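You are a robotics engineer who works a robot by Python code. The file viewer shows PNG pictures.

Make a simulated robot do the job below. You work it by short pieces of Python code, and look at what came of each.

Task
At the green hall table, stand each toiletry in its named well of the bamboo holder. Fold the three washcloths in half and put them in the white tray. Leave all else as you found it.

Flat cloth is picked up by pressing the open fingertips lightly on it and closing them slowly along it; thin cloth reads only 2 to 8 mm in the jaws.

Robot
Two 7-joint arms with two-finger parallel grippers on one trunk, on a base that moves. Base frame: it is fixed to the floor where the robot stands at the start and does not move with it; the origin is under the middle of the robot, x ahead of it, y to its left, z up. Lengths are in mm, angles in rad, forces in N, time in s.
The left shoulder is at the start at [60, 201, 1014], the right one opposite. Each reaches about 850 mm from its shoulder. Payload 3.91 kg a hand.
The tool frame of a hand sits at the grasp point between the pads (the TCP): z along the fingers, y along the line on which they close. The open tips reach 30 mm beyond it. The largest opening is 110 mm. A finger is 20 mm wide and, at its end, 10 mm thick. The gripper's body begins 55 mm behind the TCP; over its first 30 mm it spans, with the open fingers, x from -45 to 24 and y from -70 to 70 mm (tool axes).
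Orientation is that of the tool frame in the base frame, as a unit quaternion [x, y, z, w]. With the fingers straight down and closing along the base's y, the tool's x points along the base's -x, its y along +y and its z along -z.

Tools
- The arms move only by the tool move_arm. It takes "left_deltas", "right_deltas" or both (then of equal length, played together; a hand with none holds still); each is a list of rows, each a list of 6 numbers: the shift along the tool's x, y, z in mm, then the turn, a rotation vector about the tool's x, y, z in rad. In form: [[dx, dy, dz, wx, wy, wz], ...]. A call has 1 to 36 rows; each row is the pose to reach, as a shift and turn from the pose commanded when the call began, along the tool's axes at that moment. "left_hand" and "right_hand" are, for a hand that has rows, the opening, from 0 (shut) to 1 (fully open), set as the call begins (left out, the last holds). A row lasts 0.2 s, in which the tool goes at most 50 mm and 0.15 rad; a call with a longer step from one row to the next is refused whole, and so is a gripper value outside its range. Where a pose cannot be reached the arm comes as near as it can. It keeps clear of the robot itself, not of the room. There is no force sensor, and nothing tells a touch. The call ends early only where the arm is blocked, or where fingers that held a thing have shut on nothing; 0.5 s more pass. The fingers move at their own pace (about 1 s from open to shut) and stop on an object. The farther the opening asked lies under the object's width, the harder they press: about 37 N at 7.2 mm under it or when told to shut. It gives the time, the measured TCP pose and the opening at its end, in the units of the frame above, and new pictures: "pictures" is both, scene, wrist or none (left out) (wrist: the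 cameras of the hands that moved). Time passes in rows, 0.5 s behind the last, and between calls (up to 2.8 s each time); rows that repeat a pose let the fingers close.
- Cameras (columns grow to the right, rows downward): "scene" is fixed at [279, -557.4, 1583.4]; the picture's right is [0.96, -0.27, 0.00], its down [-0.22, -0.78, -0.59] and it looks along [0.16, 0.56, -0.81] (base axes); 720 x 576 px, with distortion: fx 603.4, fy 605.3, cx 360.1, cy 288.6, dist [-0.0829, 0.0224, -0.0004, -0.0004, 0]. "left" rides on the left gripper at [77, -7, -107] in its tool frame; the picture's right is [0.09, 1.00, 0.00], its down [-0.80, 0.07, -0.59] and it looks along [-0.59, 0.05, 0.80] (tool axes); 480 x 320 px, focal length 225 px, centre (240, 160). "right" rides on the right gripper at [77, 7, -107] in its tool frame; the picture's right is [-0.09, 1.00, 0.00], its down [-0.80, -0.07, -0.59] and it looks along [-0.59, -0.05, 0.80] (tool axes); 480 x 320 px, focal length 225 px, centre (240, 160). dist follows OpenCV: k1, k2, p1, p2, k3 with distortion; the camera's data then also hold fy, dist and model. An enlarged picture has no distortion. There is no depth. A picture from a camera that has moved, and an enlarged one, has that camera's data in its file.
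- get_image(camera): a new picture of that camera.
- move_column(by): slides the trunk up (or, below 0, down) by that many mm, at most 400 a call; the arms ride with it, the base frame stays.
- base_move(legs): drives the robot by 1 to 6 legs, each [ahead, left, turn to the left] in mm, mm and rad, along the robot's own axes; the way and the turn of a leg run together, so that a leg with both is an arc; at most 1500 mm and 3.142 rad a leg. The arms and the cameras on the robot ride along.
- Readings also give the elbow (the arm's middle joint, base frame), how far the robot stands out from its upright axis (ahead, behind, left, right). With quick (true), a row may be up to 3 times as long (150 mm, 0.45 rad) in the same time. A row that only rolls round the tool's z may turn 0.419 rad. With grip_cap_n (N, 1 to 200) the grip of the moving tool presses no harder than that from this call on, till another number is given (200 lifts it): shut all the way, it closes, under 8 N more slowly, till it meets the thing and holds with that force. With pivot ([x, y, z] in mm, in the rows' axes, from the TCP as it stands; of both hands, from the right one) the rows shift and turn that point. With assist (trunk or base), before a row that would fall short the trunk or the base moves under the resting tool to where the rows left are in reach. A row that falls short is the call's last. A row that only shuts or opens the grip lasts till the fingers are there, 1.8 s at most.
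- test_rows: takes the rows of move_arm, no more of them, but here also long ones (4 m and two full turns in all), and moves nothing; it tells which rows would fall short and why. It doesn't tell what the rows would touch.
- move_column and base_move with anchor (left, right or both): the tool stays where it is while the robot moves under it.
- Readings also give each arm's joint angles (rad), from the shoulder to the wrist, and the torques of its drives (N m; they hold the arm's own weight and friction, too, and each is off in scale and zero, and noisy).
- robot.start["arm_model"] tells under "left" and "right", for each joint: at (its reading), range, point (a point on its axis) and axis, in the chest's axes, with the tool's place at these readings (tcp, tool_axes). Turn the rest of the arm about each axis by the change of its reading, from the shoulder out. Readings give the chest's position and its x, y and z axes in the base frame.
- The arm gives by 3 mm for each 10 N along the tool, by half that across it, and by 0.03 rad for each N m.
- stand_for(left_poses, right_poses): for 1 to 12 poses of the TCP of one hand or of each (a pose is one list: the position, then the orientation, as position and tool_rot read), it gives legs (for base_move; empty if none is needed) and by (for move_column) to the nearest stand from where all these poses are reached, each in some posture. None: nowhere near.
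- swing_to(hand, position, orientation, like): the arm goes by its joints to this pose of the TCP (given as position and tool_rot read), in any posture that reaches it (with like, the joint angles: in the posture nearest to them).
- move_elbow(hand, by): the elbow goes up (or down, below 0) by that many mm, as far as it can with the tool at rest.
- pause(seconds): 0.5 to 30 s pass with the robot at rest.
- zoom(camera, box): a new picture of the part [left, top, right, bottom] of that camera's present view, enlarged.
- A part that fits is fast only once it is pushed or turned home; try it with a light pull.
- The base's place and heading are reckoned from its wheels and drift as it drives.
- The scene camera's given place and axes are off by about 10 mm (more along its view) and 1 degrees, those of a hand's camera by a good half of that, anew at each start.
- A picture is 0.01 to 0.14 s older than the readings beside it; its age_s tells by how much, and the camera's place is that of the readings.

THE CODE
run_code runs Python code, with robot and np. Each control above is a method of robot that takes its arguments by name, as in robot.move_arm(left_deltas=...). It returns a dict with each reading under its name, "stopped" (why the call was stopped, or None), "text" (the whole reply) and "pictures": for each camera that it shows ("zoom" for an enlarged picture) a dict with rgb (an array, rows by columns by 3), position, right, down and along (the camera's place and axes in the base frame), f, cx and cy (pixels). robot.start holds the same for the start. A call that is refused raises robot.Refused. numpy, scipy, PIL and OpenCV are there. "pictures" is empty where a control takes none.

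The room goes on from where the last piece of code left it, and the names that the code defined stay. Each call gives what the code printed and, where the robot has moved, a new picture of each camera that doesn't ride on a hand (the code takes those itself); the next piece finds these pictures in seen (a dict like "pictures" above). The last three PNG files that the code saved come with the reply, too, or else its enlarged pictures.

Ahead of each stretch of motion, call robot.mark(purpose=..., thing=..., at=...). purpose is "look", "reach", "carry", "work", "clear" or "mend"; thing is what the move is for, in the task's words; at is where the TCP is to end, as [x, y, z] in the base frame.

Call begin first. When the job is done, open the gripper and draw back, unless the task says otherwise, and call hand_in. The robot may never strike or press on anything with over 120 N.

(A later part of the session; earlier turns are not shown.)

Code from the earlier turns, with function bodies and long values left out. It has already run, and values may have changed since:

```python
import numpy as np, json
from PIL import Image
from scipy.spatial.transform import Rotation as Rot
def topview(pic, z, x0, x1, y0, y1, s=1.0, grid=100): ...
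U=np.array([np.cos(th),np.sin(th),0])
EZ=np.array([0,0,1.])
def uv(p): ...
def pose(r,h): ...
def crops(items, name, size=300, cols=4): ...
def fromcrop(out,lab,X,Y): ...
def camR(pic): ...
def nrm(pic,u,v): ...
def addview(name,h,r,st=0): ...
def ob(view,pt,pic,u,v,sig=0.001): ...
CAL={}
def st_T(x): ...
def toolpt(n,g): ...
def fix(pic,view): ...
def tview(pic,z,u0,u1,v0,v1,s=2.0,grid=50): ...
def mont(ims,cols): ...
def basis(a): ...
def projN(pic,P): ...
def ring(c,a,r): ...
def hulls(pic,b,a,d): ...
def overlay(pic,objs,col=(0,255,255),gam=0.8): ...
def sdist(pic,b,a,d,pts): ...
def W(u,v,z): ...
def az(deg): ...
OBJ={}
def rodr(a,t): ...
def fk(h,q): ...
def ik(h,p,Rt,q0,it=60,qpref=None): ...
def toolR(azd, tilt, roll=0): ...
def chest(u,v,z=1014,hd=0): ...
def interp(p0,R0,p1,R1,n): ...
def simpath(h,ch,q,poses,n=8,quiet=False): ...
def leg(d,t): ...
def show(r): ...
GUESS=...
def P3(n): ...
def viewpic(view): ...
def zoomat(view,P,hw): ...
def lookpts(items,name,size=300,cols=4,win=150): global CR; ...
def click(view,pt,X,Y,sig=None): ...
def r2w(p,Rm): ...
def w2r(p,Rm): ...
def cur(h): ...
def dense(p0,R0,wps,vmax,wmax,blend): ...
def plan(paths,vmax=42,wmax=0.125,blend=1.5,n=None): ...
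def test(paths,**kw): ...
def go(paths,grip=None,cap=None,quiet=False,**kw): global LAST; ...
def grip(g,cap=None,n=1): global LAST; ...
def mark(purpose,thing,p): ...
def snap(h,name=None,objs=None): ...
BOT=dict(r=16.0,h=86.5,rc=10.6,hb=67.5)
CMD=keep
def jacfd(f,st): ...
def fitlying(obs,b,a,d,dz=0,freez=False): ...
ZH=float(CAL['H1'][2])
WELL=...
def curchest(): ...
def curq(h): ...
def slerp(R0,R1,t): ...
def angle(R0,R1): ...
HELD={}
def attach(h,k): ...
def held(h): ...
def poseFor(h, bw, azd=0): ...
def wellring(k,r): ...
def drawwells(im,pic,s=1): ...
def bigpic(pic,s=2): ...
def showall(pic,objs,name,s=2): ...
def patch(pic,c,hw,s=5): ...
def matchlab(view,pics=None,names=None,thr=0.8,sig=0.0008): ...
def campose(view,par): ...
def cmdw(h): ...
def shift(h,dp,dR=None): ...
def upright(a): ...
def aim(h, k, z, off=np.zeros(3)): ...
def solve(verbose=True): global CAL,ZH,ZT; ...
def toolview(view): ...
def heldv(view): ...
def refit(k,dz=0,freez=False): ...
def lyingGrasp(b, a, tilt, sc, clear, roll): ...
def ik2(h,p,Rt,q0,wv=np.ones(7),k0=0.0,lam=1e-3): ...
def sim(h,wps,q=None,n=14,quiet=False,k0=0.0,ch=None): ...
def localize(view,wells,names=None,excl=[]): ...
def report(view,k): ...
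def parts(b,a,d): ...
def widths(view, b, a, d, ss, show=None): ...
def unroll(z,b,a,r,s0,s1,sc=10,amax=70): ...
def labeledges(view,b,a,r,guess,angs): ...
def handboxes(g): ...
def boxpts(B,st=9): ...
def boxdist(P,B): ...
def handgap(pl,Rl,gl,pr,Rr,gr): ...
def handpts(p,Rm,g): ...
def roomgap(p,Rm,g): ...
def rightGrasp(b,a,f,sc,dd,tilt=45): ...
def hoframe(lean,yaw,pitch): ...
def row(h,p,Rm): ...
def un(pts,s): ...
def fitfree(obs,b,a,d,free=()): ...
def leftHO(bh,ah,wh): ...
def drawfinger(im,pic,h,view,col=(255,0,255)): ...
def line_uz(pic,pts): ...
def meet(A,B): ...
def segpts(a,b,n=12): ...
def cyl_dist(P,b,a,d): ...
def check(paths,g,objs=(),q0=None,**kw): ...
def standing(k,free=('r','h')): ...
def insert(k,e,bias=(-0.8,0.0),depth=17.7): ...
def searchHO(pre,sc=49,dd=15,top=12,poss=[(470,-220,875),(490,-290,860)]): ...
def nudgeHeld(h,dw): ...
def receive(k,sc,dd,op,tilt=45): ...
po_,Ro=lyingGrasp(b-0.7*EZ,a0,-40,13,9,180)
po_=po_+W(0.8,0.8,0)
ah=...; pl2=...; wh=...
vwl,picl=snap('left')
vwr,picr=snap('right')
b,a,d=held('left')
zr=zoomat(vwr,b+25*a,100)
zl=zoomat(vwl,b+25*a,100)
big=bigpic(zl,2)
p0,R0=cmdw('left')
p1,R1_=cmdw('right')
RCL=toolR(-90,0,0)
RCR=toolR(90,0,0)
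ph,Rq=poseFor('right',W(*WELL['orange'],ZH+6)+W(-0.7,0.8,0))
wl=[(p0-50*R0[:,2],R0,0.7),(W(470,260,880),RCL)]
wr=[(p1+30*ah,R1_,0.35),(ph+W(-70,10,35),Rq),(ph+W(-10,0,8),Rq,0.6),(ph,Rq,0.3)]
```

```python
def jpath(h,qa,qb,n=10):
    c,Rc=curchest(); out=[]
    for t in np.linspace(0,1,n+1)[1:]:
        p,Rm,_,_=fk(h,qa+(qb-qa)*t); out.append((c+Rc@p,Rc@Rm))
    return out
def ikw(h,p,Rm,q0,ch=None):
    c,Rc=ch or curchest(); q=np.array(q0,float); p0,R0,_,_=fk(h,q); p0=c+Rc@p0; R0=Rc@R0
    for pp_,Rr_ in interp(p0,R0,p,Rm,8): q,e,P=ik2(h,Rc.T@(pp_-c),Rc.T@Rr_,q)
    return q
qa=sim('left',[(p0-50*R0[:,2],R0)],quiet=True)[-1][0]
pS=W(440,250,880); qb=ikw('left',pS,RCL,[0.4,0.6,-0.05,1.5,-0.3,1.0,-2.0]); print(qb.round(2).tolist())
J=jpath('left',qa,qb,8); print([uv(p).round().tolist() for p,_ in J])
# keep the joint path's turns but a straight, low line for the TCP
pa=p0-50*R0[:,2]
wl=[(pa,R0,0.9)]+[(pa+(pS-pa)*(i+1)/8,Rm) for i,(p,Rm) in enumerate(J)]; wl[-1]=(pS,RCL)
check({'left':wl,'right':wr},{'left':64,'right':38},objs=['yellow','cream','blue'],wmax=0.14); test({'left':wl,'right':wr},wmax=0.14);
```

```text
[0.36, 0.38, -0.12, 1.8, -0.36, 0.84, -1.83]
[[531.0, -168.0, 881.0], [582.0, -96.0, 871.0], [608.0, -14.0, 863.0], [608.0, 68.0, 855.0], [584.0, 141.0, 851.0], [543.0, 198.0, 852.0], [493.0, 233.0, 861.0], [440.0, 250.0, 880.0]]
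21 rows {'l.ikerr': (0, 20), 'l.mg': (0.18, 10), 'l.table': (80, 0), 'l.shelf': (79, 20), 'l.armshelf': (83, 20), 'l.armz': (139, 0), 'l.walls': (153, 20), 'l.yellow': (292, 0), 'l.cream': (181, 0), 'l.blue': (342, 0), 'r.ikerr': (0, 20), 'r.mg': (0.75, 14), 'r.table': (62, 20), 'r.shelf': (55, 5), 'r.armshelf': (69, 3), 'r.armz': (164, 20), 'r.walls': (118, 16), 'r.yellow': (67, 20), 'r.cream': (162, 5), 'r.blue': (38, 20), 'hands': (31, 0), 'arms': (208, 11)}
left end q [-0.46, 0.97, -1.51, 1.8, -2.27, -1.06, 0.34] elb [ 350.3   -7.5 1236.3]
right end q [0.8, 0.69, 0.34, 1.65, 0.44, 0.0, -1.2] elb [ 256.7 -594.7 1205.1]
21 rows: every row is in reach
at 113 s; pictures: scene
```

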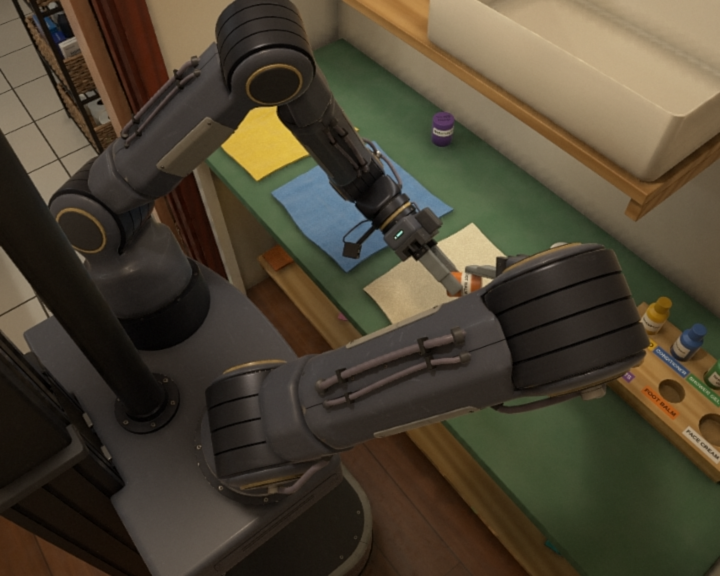

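```python
J=jpath('left',qa,qb,16)
wl=[(pa,R0,0.9)]+J
check({'left':wl,'right':wr},{'left':64,'right':38},objs=['purple'],wmax=0.14)
print([ (lambda g:(int(g['table']),g['shelf']))(roomgap(p,Rm,64)) for p,Rm in J])
for qq in ([-0.2,0.7,-0.7,1.8,-0.9,0.3,-1.0],[-0.5,0.9,-0.8,1.9,-1.0,0.0,0.0]):
    qm=np.array(qq); J2=jpath('left',qa,qm,8)+jpath('left',qm,qb,8)
    check({'left':[(pa,R0,0.9)]+J2,'right':wr},{'left':64,'right':38},objs=['purple'],wmax=0.14)
```

```text
22 rows {'l.ikerr': (0, 21), 'l.mg': (0.64, 2), 'l.table': (52, 14), 'l.shelf': (44, 15), 'l.armshelf': (65, 16), 'l.armz': (138, 0), 'l.walls': (153, 21), 'l.purple': (105, 11), 'r.ikerr': (0, 21), 'r.mg': (0.75, 14), 'r.table': (62, 21), 'r.shelf': (55, 5), 'r.armshelf': (69, 3), 'r.armz': (164, 21), 'r.walls': (118, 17), 'r.purple': (418, 0), 'hands': (31, 0), 'arms': (228, 11)}
left end q [-0.46, 1.12, -1.65, 1.8, -2.11, -1.2, 0.23] elb [ 373.7  -32.7 1198.8]
right end q [0.8, 0.69, 0.34, 1.65, 0.44, 0.0, -1.2] elb [ 256.7 -594.7 1205.1]
[(85, 86), (81, 78), (82, 69), (85, 59), (82, 51), (72, 44), (64, 39), (57, 35), (53, 32), (51, 30), (52, 31), (57, 34), (62, 39), (72, 47), (84, 58), (99, 73)]
25 rows {'l.ikerr': (0, 24), 'l.mg': (0.64, 2), 'l.table': (42, 14), 'l.shelf': (51, 15), 'l.armshelf': (60, 18), 'l.armz': (138, 0), 'l.walls': (152, 22), 'l.purple': (98, 12), 'r.ikerr': (0, 24), 'r.mg': (0.75, 16), 'r.table': (62, 24), 'r.shelf': (55, 6), 'r.armshelf': (70, 4), 'r.armz': (164, 24), 'r.walls': (118, 19), 'r.purple': (418, 0), 'hands': (30, 0), 'arms': (218, 13)}
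left end q [-0.46, 1.17, -1.69, 1.8, -2.06, -1.25, 0.2] elb [ 381.   -39.7 1184.4]
right end q [0.8, 0.69, 0.34, 1.65, 0.43, 0.0, -1.2] elb [ 256.7 -594.7 1205.1]
22 rows {'l.ikerr': (0, 21), 'l.mg': (0.64, 2), 'l.table': (15, 14), 'l.shelf': (41, 16), 'l.armshelf': (68, 18), 'l.armz': (138, 0), 'l.walls': (153, 21), 'l.purple': (117, 11), 'r.ikerr': (0, 21), 'r.mg': (0.75, 14), 'r.table': (62, 21), 'r.shelf': (55, 5), 'r.armshelf': (69, 3), 'r.armz': (164, 21), 'r.walls': (118, 17), 'r.purple': (418, 0), 'hands': (31, 0), 'arms': (201, 13)}
left end q [-0.47, 1.05, -1.59, 1.8, -2.18, -1.14, 0.27] elb [ 363.5  -22.2 1216.5]
right end q [0.8, 0.69, 0.34, 1.65, 0.44, 0.0, -1.2] elb [ 256.7 -594.7 1205.1]
at 113 s; pictures: none, as the robot has not moved
```

```python
mark('clear','foot balm',pa)
grip({'left':64}); del HELD['left']
mark('carry','foot balm',ph-24*EZ)
go({'left':[(pa,R0,0.4),(pa+W(-10,10,0),R0,0.02)],'right':wr})
vw,pic=snap('right')
localize(vw,['orange','purple','cream'],excl=[held('right')])
e,a=report(vw,'orange'); b,a,d=heldv(vw)
widths(vw,b,a,d,[6,9,13,17,44])
showall(zoomat(vw,b+15*EZ,110),[heldv(vw)],'z1.png',2.5); showall(fix(pic,vw),[heldv(vw)],'r.png');
```

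```text
left grip 63.8 at [ 470.4 -266.6  872. ] stopped None
left 22 rows; at [ 453.7 -210.8  892.2] err [-0.1 -1.2  0.4] ang 0.002 grip 63.8 q [-0.78, 0.98, -0.76, 2.07, -1.29, -1.31, 1.22] elb [ 302.  -80. 1257.] chestz 1013.4
right 22 rows; at [ 623.2 -595.3  840. ] err [ 0.  -0.6 -0.4] ang 0.006 grip 37.0 q [0.81, 0.69, 0.35, 1.66, 0.38, 0.0, -1.15] elb [ 253.6 -597.5 1206. ] chestz 1013.4
R39 [('sh0', 1.6, 0.7, 0.98), ('sh1', 1.4, 0.6, 0.98), ('sh2', 1.3, 0.5, 0.99), ('co0', 1.2, 0.4, 0.99), ('co1', 1.1, 0.4, 0.94), ('sg2', 0.7, 0.3, 0.97), ('bs0', 1.1, 0.5, 0.98), ('bs1', 1.0, 0.4, 0.98), ('bs2', 0.9, 0.3, 0.98), ('fb0', 0.8, 0.2, 0.86), ('fb1', 0.7, 0.2, 0.94), ('fb2', 0.7, 0.2, 0.96), ('fc0', 0.6, 0.3, 0.98), ('fc1', 0.5, 0.4, 0.97)]
edges 145 labels 14 corr [-0.8 -0.4  0.2] [ 2.9  0.6 -1.4] rms 0.7
bottom rel. well [-1.7  0.1  5.7] axis [0.004, 0.002, 1.0]
s 6 edges [-19.1, 18.8] mid -0.15 r_app 18.79 further by 1.6
s 9 edges [-18.65, 18.85] mid 0.1 r_app 18.6 further by 3.2
s 13 edges [-19.25, 18.8] mid -0.22 r_app 18.87 further by 1.0
s 17 edges [-19.1, 18.9] mid -0.1 r_app 18.84 further by 1.2
s 44 edges [-18.95, 19.35] mid 0.2 r_app 18.99 further by 0.1
at 120 s; pictures: scene, z1.png, r.png
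```

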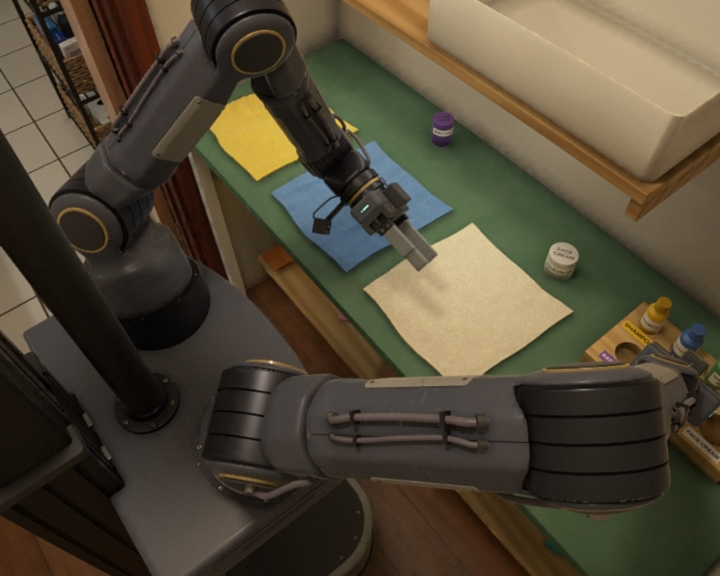

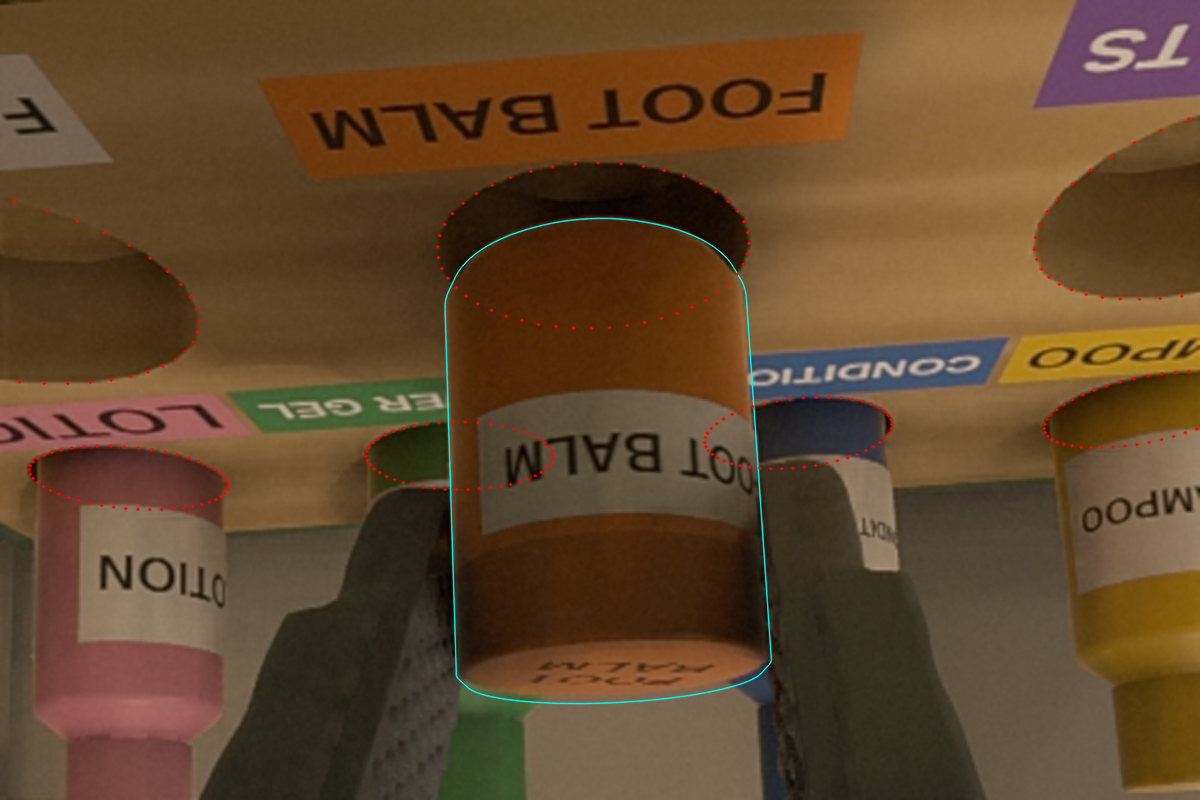

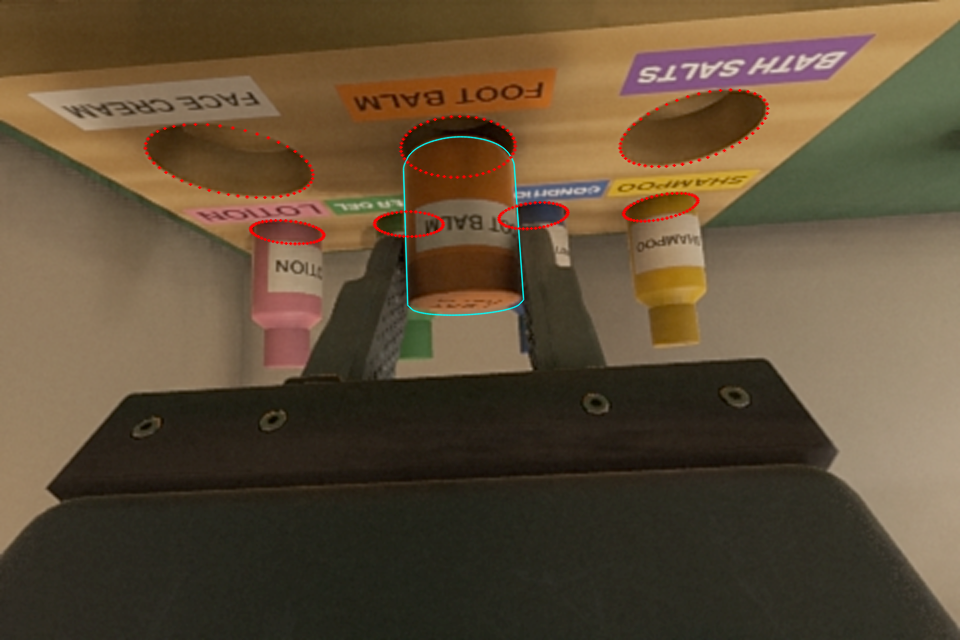

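```python
ok=insert('orange',e,bias=(-0.7,0.0)); print(ok)
vw,pic=snap('right')
localize(vw,['orange','purple','cream'],excl=[held('right')])
e,a=report(vw,'orange'); showall(zoomat(vw,heldv(vw)[0]+25*EZ,100),[heldv(vw)],'z1.png',2);
```

```text
right 3 rows; at [ 624.5 -595.5  831.5] err [ 0.2 -0.7  0. ] ang 0.005 grip 37.0 q [0.82, 0.71, 0.36, 1.65, 0.38, -0.01, -1.16] elb [ 256.2 -601.8 1199. ] chestz 1013.4
resist 0.4
right 4 rows; at [ 624.1 -595.8  817.3] err [-0.1 -1.   0.3] ang 0.004 grip 37.0 q [0.86, 0.75, 0.4, 1.64, 0.35, -0.04, -1.17] elb [ 256.9 -610.7 1186. ] chestz 1013.4
resist 0.7
True
R40 [('sh0', -2.5, -2.0, 0.99), ('sh1', -2.7, -1.7, 0.97), ('sh2', -2.8, -1.2, 0.99), ('co0', -2.9, -1.0, 0.99), ('sg2', -3.4, 1.0, 0.98), ('bs0', -1.9, -2.2, 0.98), ('bs1', -2.0, -1.7, 0.95), ('bs2', -2.1, -1.2, 0.98), ('fb0', -2.2, -0.5, 0.93), ('fb1', -2.4, 0.1, 0.89), ('fb2', -2.4, 0.6, 0.93), ('fc0', -2.4, 1.5, 0.97), ('fc1', -2.5, 2.2, 0.95)]
edges 113 labels 13 corr [-0.6  0.1  1.5] [ 1.3  1.2 -1.5] rms 0.79
bottom rel. well [ -0.2  -0.1 -15.5] axis [-0.001, 0.003, 1.0]
at 124 s; pictures: scene, z1.png
```

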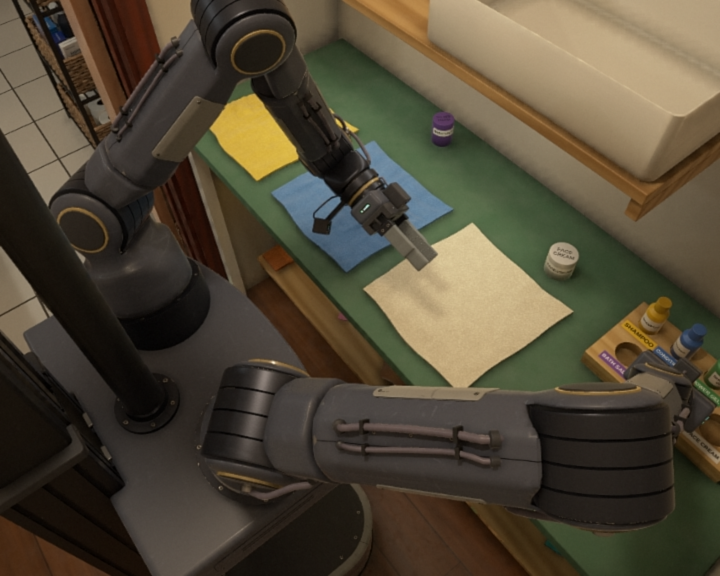

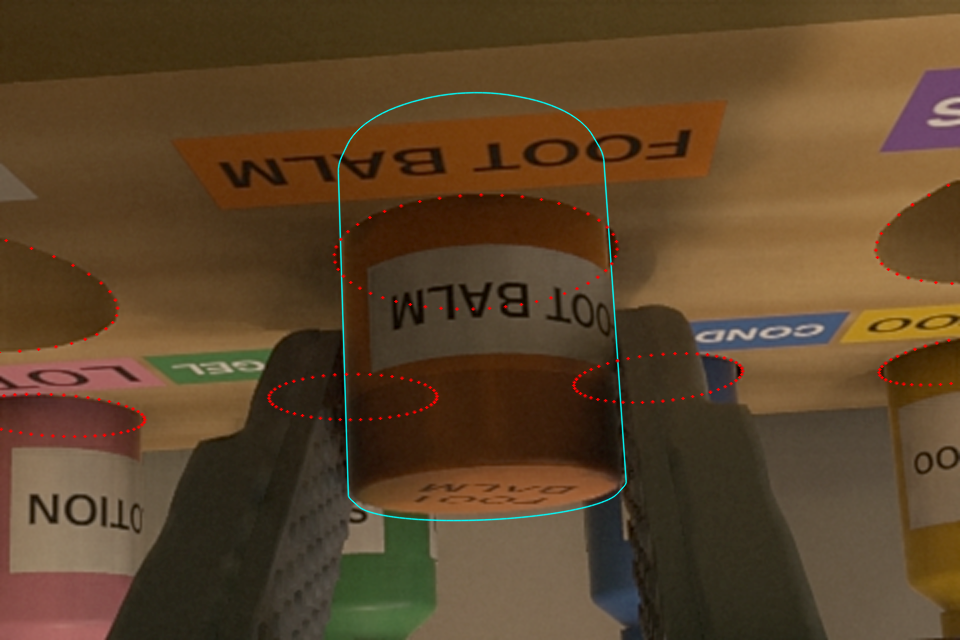

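```python
p1,R1_=cmdw('right')
mark('clear','foot balm',p1-55*R1_[:,2])
grip({'right':52}); del HELD['right']; OBJ['orange']=(W(*WELL['orange'],ZH-18),EZ,OBJ['orange'][2])
pS=W(420,250,890); qb=ikw('left',pS,RCL,qb)
print([ (lambda g:(int(g['table']),g['shelf']))(roomgap(p,Rm,64)) for p,Rm in jpath('left',curq('left'),qb,12)])
mark('clear','foot balm',pS)
pr_,Rr_=w2r(pS,RCL)
r=robot.swing_to(hand='left',position=pr_.tolist(),orientation=Rot.from_matrix(Rr_).as_quat().tolist(),like=qb.tolist()); LAST=r; show(r)
CMD['left']=(pr_,Rr_) if r['stopped'] is None and np.linalg.norm(pose(r,'left')[0]-pr_)<4 else pose(r,'left')
print(uv(pose(r,'left')[0]-pr_),angle(pose(r,'left')[1],Rr_))
b,a,d=OBJ['cream']; pc,Rc_=rightGrasp(b,EZ,U,38,19)
wr=[(p1-55*R1_[:,2],R1_,0.5),(pc-65*Rc_[:,2]+W(-15,-40,8),Rc_),(pc-65*Rc_[:,2],Rc_,0.6)]
check({'right':wr},{'left':64,'right':76},objs=['cream','orange','yellow'])
```

```text
right grip 52.0 at [ 624.4 -596.2  817.2] stopped None
[(85, 92), (83, 79), (88, 66), (80, 55), (69, 47), (61, 42), (57, 40), (58, 43), (64, 49), (73, 58), (89, 73), (109, 93)]
left uvz [420.6 246.6 890.5] z [-0.0, -0.0, -1.0] grip 63.8 q [0.38, 0.31, -0.12, 1.86, -0.36, 0.85, -1.84] elb [ 193.8  186.  1303. ]
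right uvz [ 622.9 -599.4  817.5] z [0.71, 0.0, -0.7] grip 52.0 q [0.85, 0.75, 0.4, 1.64, 0.35, -0.04, -1.17] elb [ 257.3 -609.8 1186. ]
t 128.5 stopped None chest [  43.6 -162.7 1013.4] base [97.6, -135.9, 0.394]
[0.3 0.5 0.5] 0.2593658853212966
12 rows {'r.ikerr': (0, 11), 'r.mg': (0.72, 7), 'r.table': (43, 0), 'r.shelf': (68, 11), 'r.armshelf': (64, 11), 'r.armz': (146, 0), 'r.walls': (108, 0), 'r.cream': (39, 10), 'r.orange': (18, 4), 'r.yellow': (53, 6), 'hands': (453, 11), 'arms': (273, 11)}
right end q [0.09, 0.79, 0.2, 1.85, 0.9, -0.5, -1.15] elb [ 345.2 -459.7 1229.6]
at 129 s; pictures: scene
```

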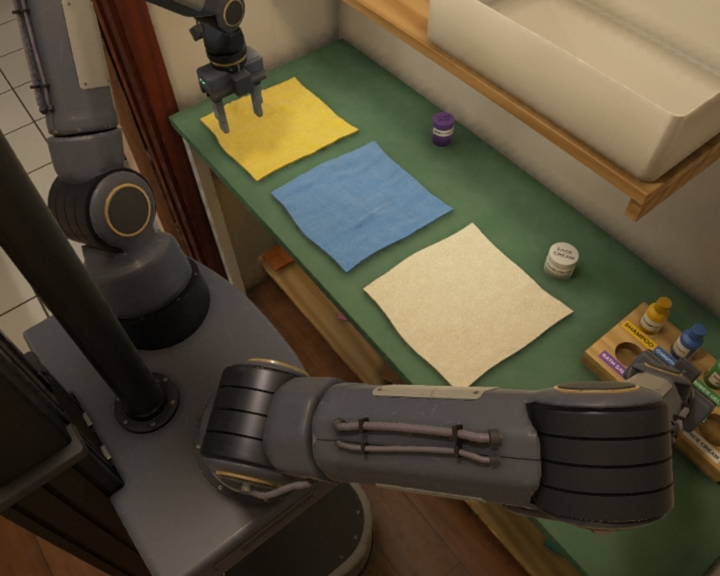

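```python
mark('reach','face cream',pc)
go({'right':wr},grip={'right':80})
vw,pic=snap('right'); showall(pic,[OBJ['cream']],'r.png')
zc_=zoomat(vw,b+24*EZ,60); showall(zc_,[OBJ['cream']],'z1.png',2.5)
widths(vw,b,EZ,d,[6,9,13,40,44],show='w.png')
GUESS['C2b']=CAL['C2']
```

```text
right 12 rows; at [ 640.2 -323.3  848.4] err [-0.5 -0.4  0.4] ang 0.005 grip 80.0 q [0.14, 0.79, 0.26, 1.85, 0.9, -0.53, -1.19] elb [ 342.5 -473.8 1226. ] chestz 1013.7
s 6 edges [-26.16, 23.99] mid -1.08 r_app 24.86 further by -0.8
s 9 edges [-26.16, 23.99] mid -1.08 r_app 24.86 further by -0.8
s 13 edges [-26.16, 23.99] mid -1.08 r_app 24.86 further by -0.8
s 40 edges [-26.21, 23.99] mid -1.11 r_app 24.89 further by -1.0
s 44 edges [-26.16, 23.94] mid -1.11 r_app 24.84 further by -0.6
at 132 s; pictures: scene, r.png, z1.png, w.png
```

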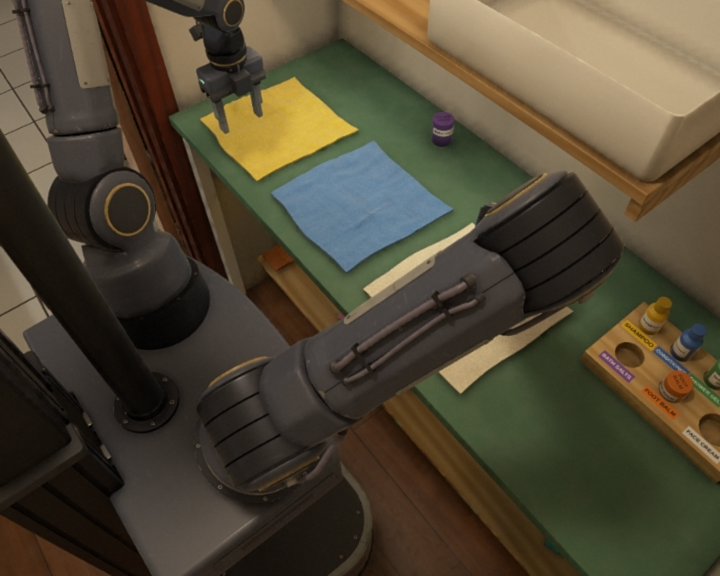

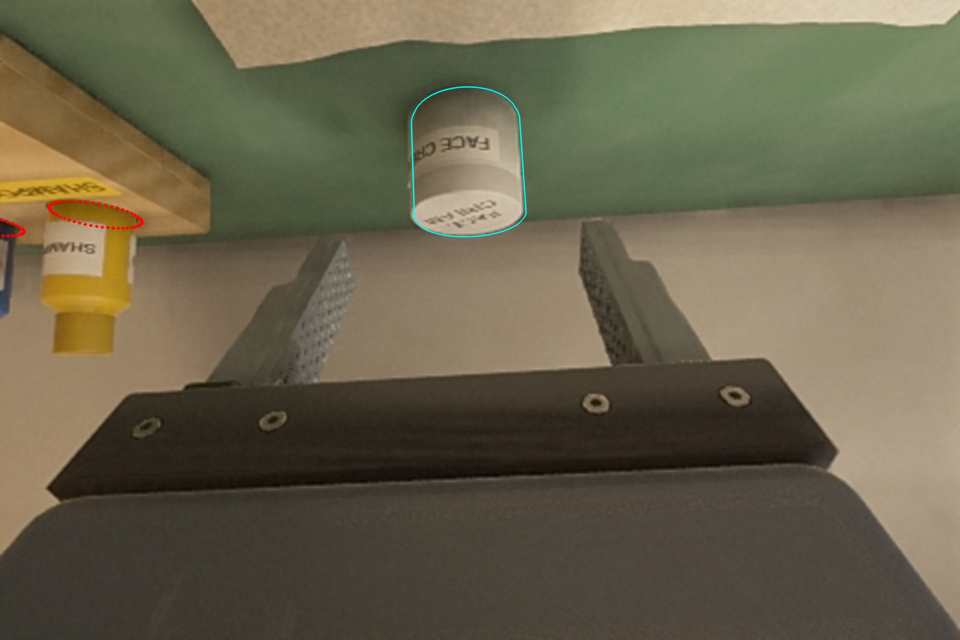

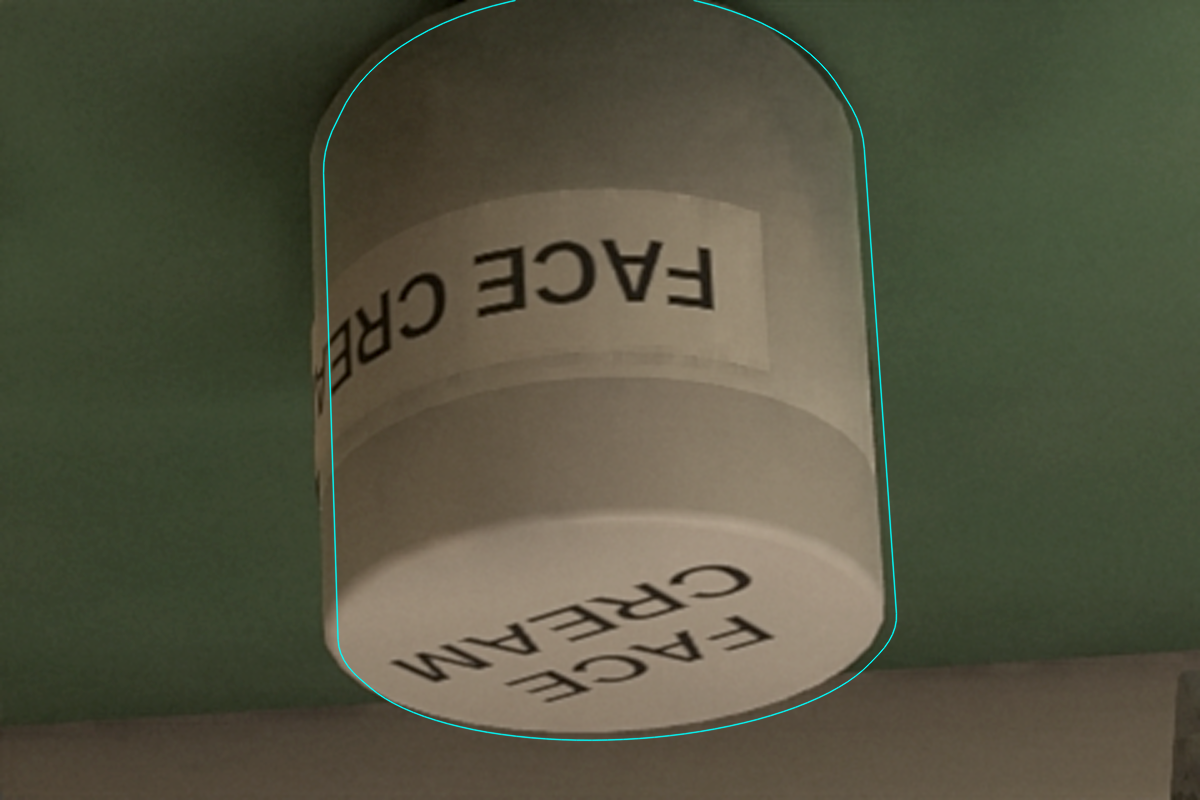

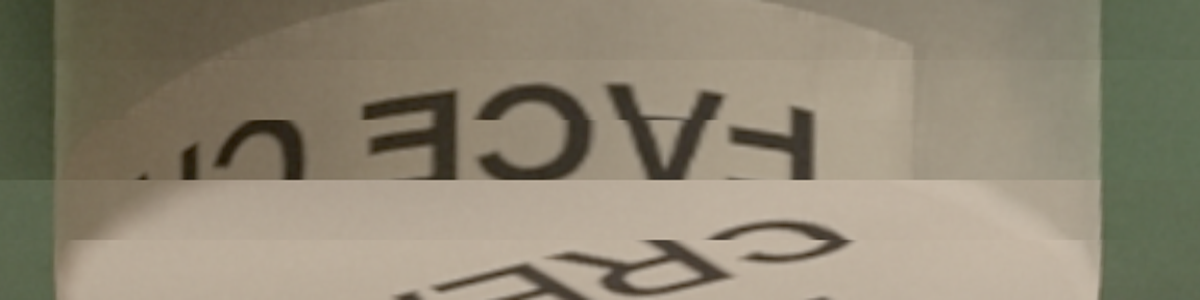

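```python
ZT=750.1
OBJ['cream']=(W(700.4,-324.0,ZT),EZ,dict(r=25.0,h=48.2)); b,a,d=OBJ['cream']
pc,Rc_=rightGrasp(b,EZ,U,39,19); corr=W(0.2,0.6,-0.3)
mark('reach','face cream',pc)
go({'right':[(pc+corr,Rc_)]},vmax=16,grip={'right':76})
vw,pic=snap('right'); widths(vw,b,EZ,d,[6,9,13,40,44])
grip({'right':0},cap=15)
attach('right','cream')
vw,pic=snap('right'); showall(zoomat(vw,b+24*EZ,90),[held('right')],'z1.png',2.5); widths(vw,*held('right'),[6,9,13,17])
p1,R1_=cmdw('right')
ph,Rq=poseFor('right',W(*WELL['cream'],ZH+6)+W(-0.7,0.8,0))
wr=[(p1+W(-10,0,35),R1_,0.6),(W(560,-400,868),Rq),(W(545,-640,875),Rq),(ph+W(-25,0,14),Rq,0.7),(ph,Rq,0.3)]
check({'right':wr},{'left':64,'right':50},objs=['orange','yellow','pink'])
rows,ends,poses=plan({'right':wr}); bt,at,d=HELD['right']
print([uv(r2w(p,Rm)[0]+r2w(p,Rm)[1]@bt).round().tolist() for p,Rm in poses['right']])
```

```text
right 6 rows; at [ 686.9 -324.   802.2] err [-0.2 -0.6 -0. ] ang 0.004 grip 76.0 q [0.14, 0.97, 0.22, 1.65, 0.86, -0.48, -1.2] elb [ 379.7 -464.  1180. ] chestz 1013.7
s 6 edges [-24.1, 27.3] mid 1.6 r_app 25.31 further by -1.8
s 9 edges [-26.95, 26.3] mid -0.32 r_app 26.19 further by -6.6
s 13 edges [-27.35, 26.3] mid -0.52 r_app 26.38 further by -7.6
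s 40 edges [-26.2, 26.9] mid 0.35 r_app 26.12 further by -6.2
s 44 edges [-26.3, 26.6] mid 0.15 r_app 26.02 further by -5.7
right grip 49.2 at [ 687.3 -324.4  802.6] stopped None
in hand [27.8  0.  46.4] [-0.706, 0.0, -0.708]
s 6 edges [-25.3, 25.15] mid -0.07 r_app 24.85 further by 0.9
s 9 edges [-25.3, 25.15] mid -0.07 r_app 24.85 further by 0.9
s 13 edges [-25.3, 25.15] mid -0.07 r_app 24.85 further by 0.9
s 17 edges [-26.95, 27.25] mid 0.15 r_app 26.64 further by -8.9
17 rows {'r.ikerr': (0, 16), 'r.mg': (0.52, 5), 'r.table': (32, 0), 'r.shelf': (55, 1), 'r.armshelf': (47, 1), 'r.armz': (135, 0), 'r.walls': (39, 15), 'r.orange': (25, 16), 'r.yellow': (105, 3), 'r.pink': (38, 16), 'hands': (456, 0), 'arms': (273, 16)}
right end q [0.98, 0.76, 0.45, 1.44, 0.08, 0.2, -0.97] elb [ 238.6 -623.9 1177.7]
[[698.0, -323.0, 758.0], [689.0, -326.0, 778.0], [664.0, -341.0, 792.0], [631.0, -362.0, 800.0], [597.0, -384.0, 809.0], [575.0, -413.0, 815.0], [570.0, -452.0, 817.0], [567.0, -493.0, 818.0], [565.0, -534.0, 819.0], [562.0, -575.0, 821.0], [560.0, -616.0, 822.0], [569.0, -645.0, 818.0], [591.0, -661.0, 810.0], [611.0, -673.0, 802.0], [624.0, -675.0, 796.0], [633.0, -675.0, 790.0], [637.0, -675.0, 788.0]]
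at 136 s; pictures: scene, z1.png
```

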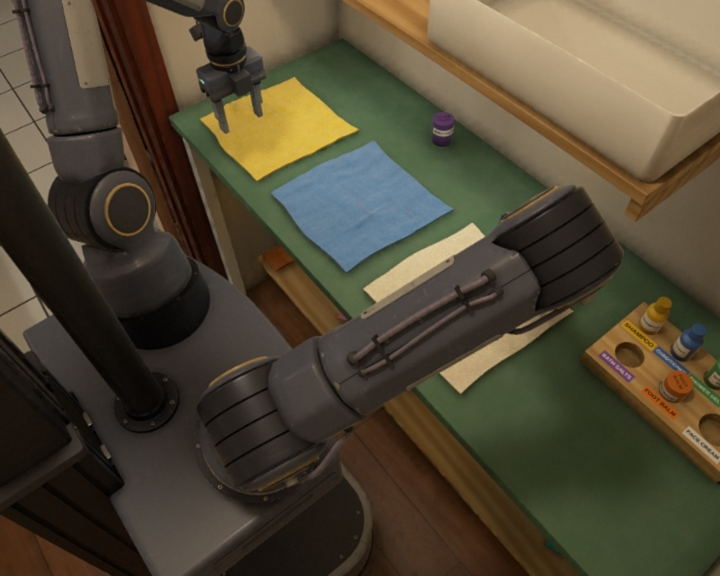

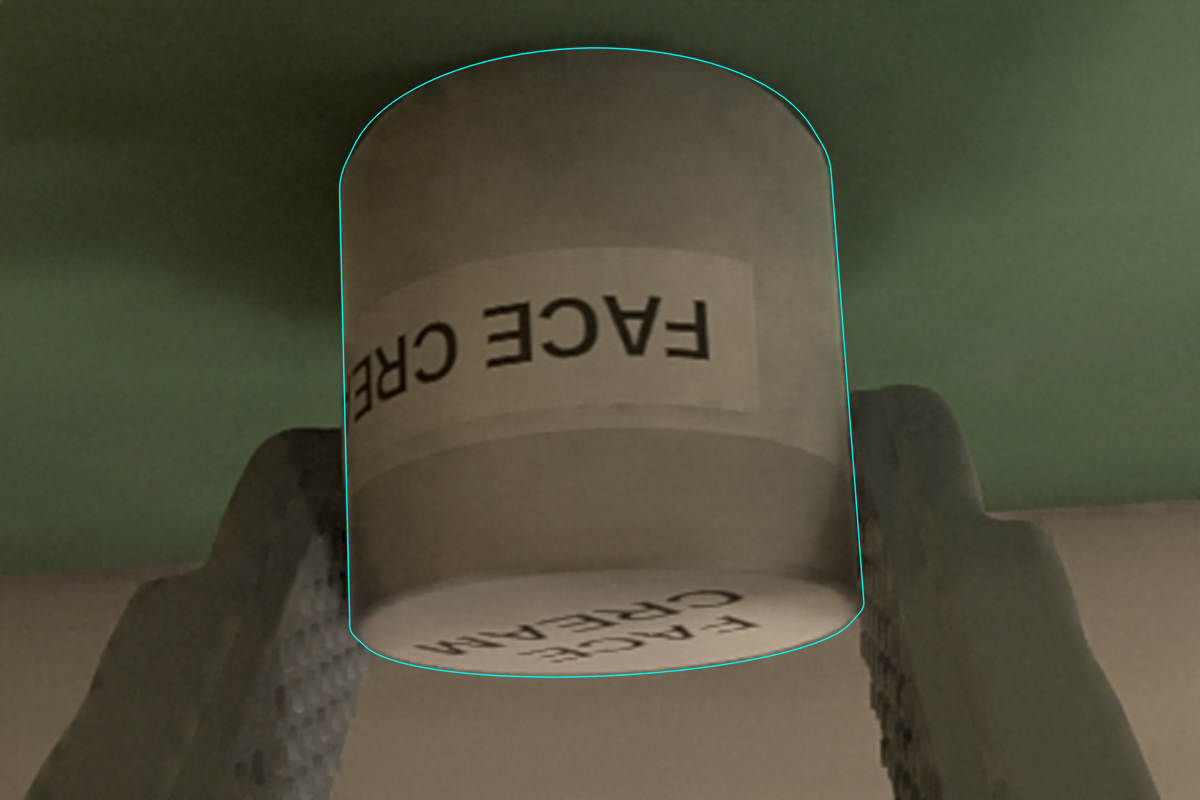

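```python
mark('carry','face cream',ph-24*EZ)
go({'right':wr})
vw,pic=snap('right')
localize(vw,['purple','cream'],excl=[held('right'),OBJ['orange']])
e,a=report(vw,'cream'); b,a,d=heldv(vw)
widths(vw,b,a,d,[6,9,13])
showall(zoomat(vw,b+15*EZ,110),[heldv(vw)],'z1.png',2.5);
```

```text
right 17 rows; at [ 624.1 -676.3  840.5] err [ 0.2 -1.4 -0.1] ang 0.006 grip 49.0 q [0.97, 0.75, 0.43, 1.44, 0.14, 0.19, -1.03] elb [ 236.6 -626.2 1180. ] chestz 1013.5
R44 [('sh1', 0.3, -0.4, 0.98), ('sh2', 0.3, -0.3, 0.99), ('co0', 0.2, -0.1, 0.8), ('sg1', -0.1, 0.0, 0.96), ('fb0', 0.1, -0.3, 0.96), ('fb1', -0.0, -0.2, 0.95), ('fb2', -0.1, -0.0, 0.95), ('fc1', -0.2, 0.5, 0.97), ('fc2', -0.3, 0.7, 0.96)]
edges 63 labels 9 corr [-0.5 -0.6  0.8] [-0.9  3.3 -1.7] rms 0.53
bottom rel. well [-1.2 -1.1  6.7] axis [0.0, 0.003, 1.0]
s 6 edges [-27.4, 27.35] mid -0.02 r_app 26.9 further by -10.2
s 9 edges [-27.5, 27.15] mid -0.17 r_app 26.85 further by -10.0
s 13 edges [-27.25, 25.15] mid -1.05 r_app 25.78 further by -4.4
at 140 s; pictures: scene, z1.png
```

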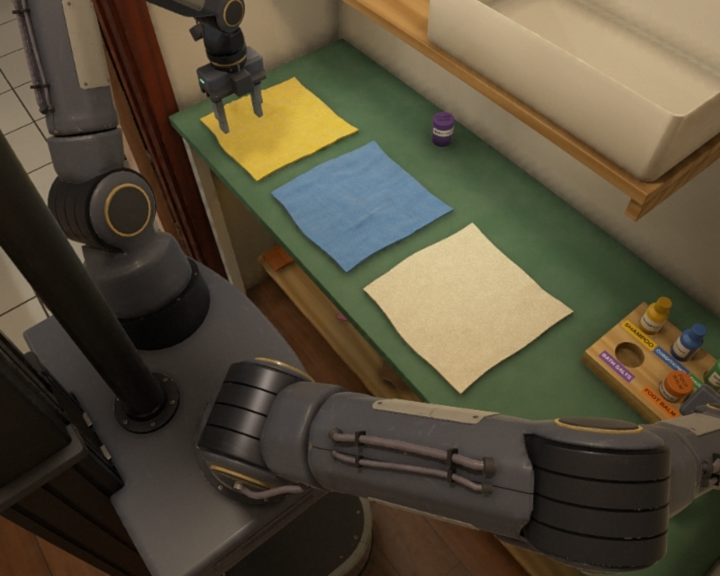

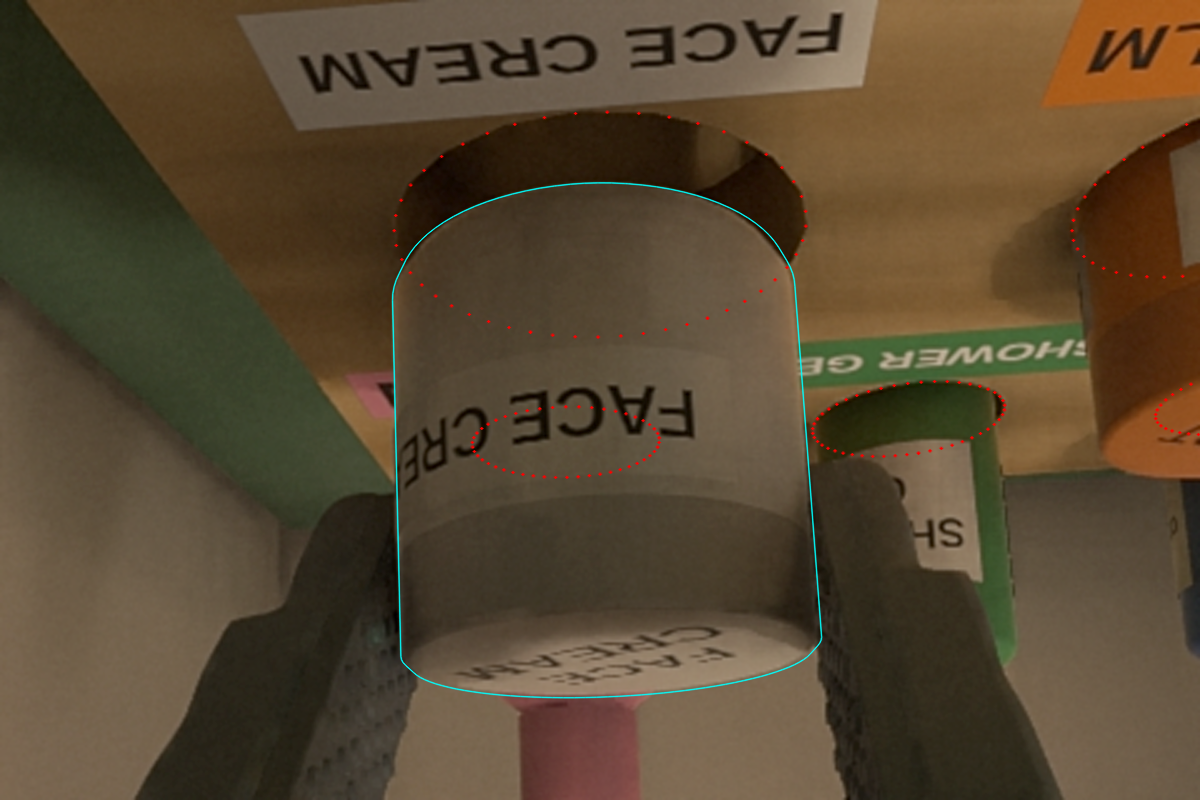

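```python
ok=insert('cream',e,bias=(-0.6,0.1),depth=18.2); print(ok)
vw,pic=snap('right')
localize(vw,['purple','cream'],excl=[held('right'),OBJ['orange']])
e,a=report(vw,'cream'); showall(zoomat(vw,heldv(vw)[0]+25*EZ,100),[heldv(vw)],'z1.png',2);
```

```text
right 3 rows; at [ 624.6 -674.4  830.2] err [ 0.  -0.6 -0.5] ang 0.005 grip 49.0 q [0.97, 0.78, 0.44, 1.44, 0.14, 0.18, -1.04] elb [ 238.7 -629.2 1173. ] chestz 1013.5
resist -0.4
right 4 rows; at [ 624.3 -674.2  815.8] err [-0.2 -0.4  0.1] ang 0.005 grip 49.0 q [0.99, 0.81, 0.45, 1.44, 0.13, 0.15, -1.06] elb [ 240.9 -634.4 1162. ] chestz 1013.5
resist 0.2
True
R45 [('sh1', -1.3, -0.9, 0.97), ('sh2', -1.3, -0.7, 0.98), ('co0', -1.4, -0.5, 0.82), ('fb0', -1.3, -0.9, 0.97), ('fb1', -1.5, -0.6, 0.94), ('fb2', -1.5, -0.3, 0.92), ('fc0', -1.5, 0.2, 0.91), ('fc1', -1.5, 0.5, 0.96), ('fc2', -1.6, 0.9, 0.94)]
edges 33 labels 9 corr [ 0.1 -0.3  0.8] [0.1 3.5 0.2] rms 0.59
bottom rel. well [ -0.4   1.1 -18. ] axis [0.0, 0.003, 1.0]
at 142 s; pictures: scene, z1.png
```

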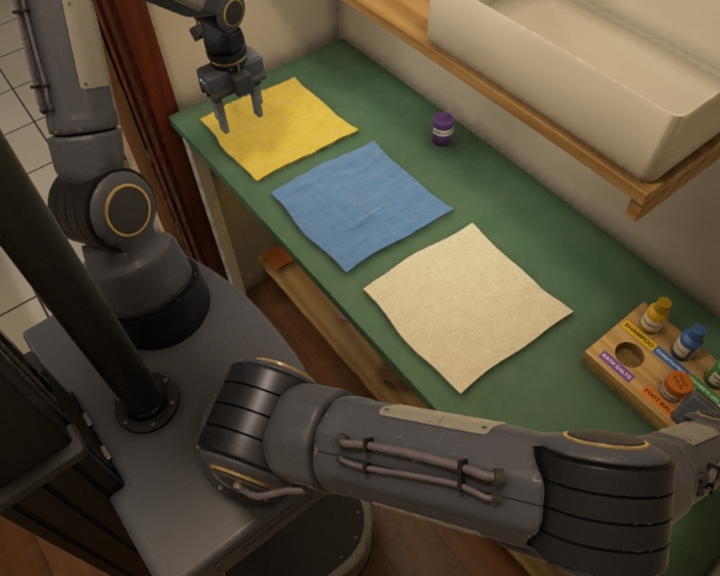

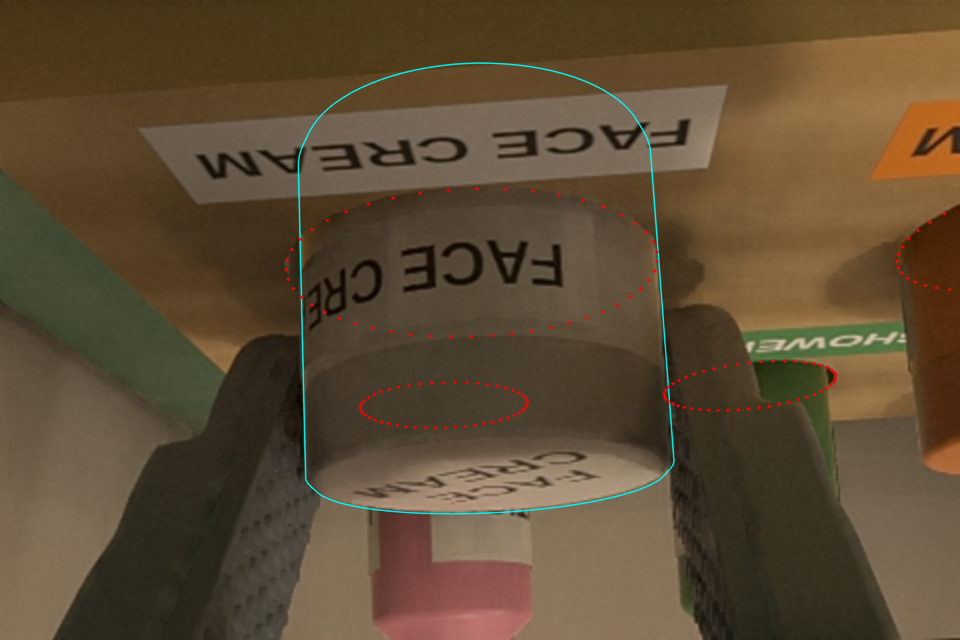

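```python
p1,R1_=cmdw('right')
mark('clear','face cream',p1-55*R1_[:,2])
grip({'right':64}); del HELD['right']; OBJ['cream']=(W(*WELL['cream'],ZH-18),EZ,OBJ['cream'][2])
OBJ['purple']=standing('purple'); b,a,d=OBJ['purple']
for tilt in (52,57):
    pp,Rp=rightGrasp(b,EZ,az(32),46,16,tilt)
    wr=[(p1-55*R1_[:,2],R1_,0.5),(W(530,-480,875),slerp(R1_,Rp,0.25)),(pp-65*Rp[:,2]+W(-50,-40,10),Rp),(pp-65*Rp[:,2],Rp,0.6)]
    print(uv(pp)); check({'right':wr+[(pp,Rp)]},{'left':64,'right':72},objs=['cream','orange','yellow']); test({'right':wr+[(pp,Rp)]})
```

```text
right grip 64.0 at [ 624.6 -673.8  815.9] stopped None
purple [773.81, 60.63, 22.05, 58.02]
[763.1  54.  806. ]
25 rows {'r.ikerr': (0, 24), 'r.mg': (0.44, 24), 'r.table': (30, 24), 'r.shelf': (27, 20), 'r.armshelf': (28, 21), 'r.armz': (112, 24), 'r.walls': (22, 24), 'r.cream': (9, 0), 'r.orange': (12, 0), 'r.yellow': (111, 5), 'hands': (206, 24), 'arms': (243, 22)}
right end q [-0.37, 1.62, 0.41, 0.59, 1.83, -0.36, -2.51] elb [ 418.9 -238.5 1040.6]
25 rows: every row is in reach
[762.4  53.5 804.8]
25 rows {'r.ikerr': (0, 24), 'r.mg': (0.47, 24), 'r.table': (19, 24), 'r.shelf': (52, 21), 'r.armshelf': (44, 22), 'r.armz': (96, 24), 'r.walls': (22, 24), 'r.cream': (9, 0), 'r.orange': (12, 0), 'r.yellow': (110, 5), 'hands': (210, 22), 'arms': (247, 24)}
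right end q [-0.38, 1.59, 0.29, 0.68, 1.53, -0.24, -2.1] elb [ 417.6 -237.7 1049.9]
25 rows: every row is in reach
at 143 s; pictures: scene
```

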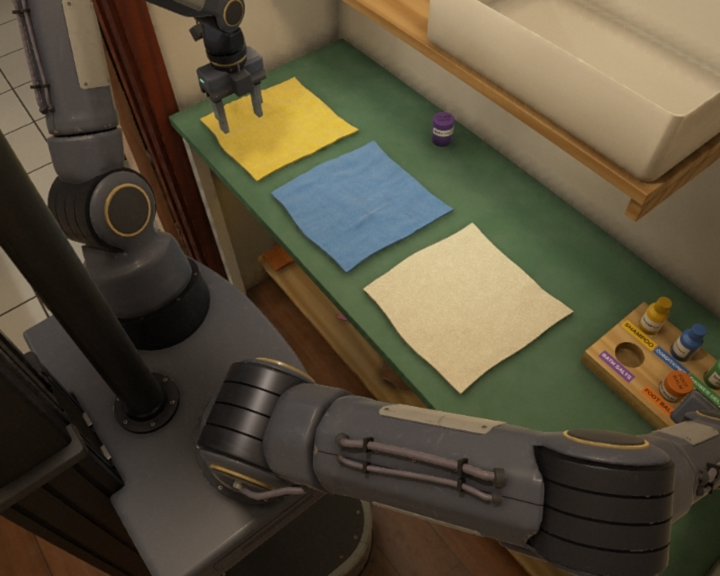

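```python
pp,Rp=rightGrasp(b,EZ,az(32),46,16,52)
wr=[(p1-55*R1_[:,2],R1_,0.5),(W(530,-480,872),slerp(R1_,Rp,0.25)),(pp-60*Rp[:,2]+W(-50,-40,2),Rp),(pp-60*Rp[:,2],Rp,0.6)]
mark('reach','bath salts',pp)
go({'right':wr})
vw,pic=snap('right')
showall(zoomat(vw,b+29*EZ,70),[OBJ['purple']],'z1.png',2.5)
widths(vw,b,EZ,d,[6,9,13,50,54],show='w.png');
```

```text
right 24 rows; at [722.3  28.4 843.5] err [-0.7 -0.5  0.6] ang 0.004 grip 64.0 q [-0.4, 1.35, 0.21, 1.02, 1.54, -0.28, -1.98] elb [ 406.1 -265.5 1129. ] chestz 1013.3
s 6 edges [-21.95, 22.15] mid 0.1 r_app 21.91 further by 1.2
s 9 edges [-21.95, 22.15] mid 0.1 r_app 21.91 further by 1.2
s 13 edges [-21.95, 22.15] mid 0.1 r_app 21.91 further by 1.2
s 50 edges [-21.95, 22.05] mid 0.05 r_app 21.86 further by 1.7
s 54 edges [-22.0, 22.05] mid 0.03 r_app 21.89 further by 1.5
at 149 s; pictures: scene, z1.png, w.png
```

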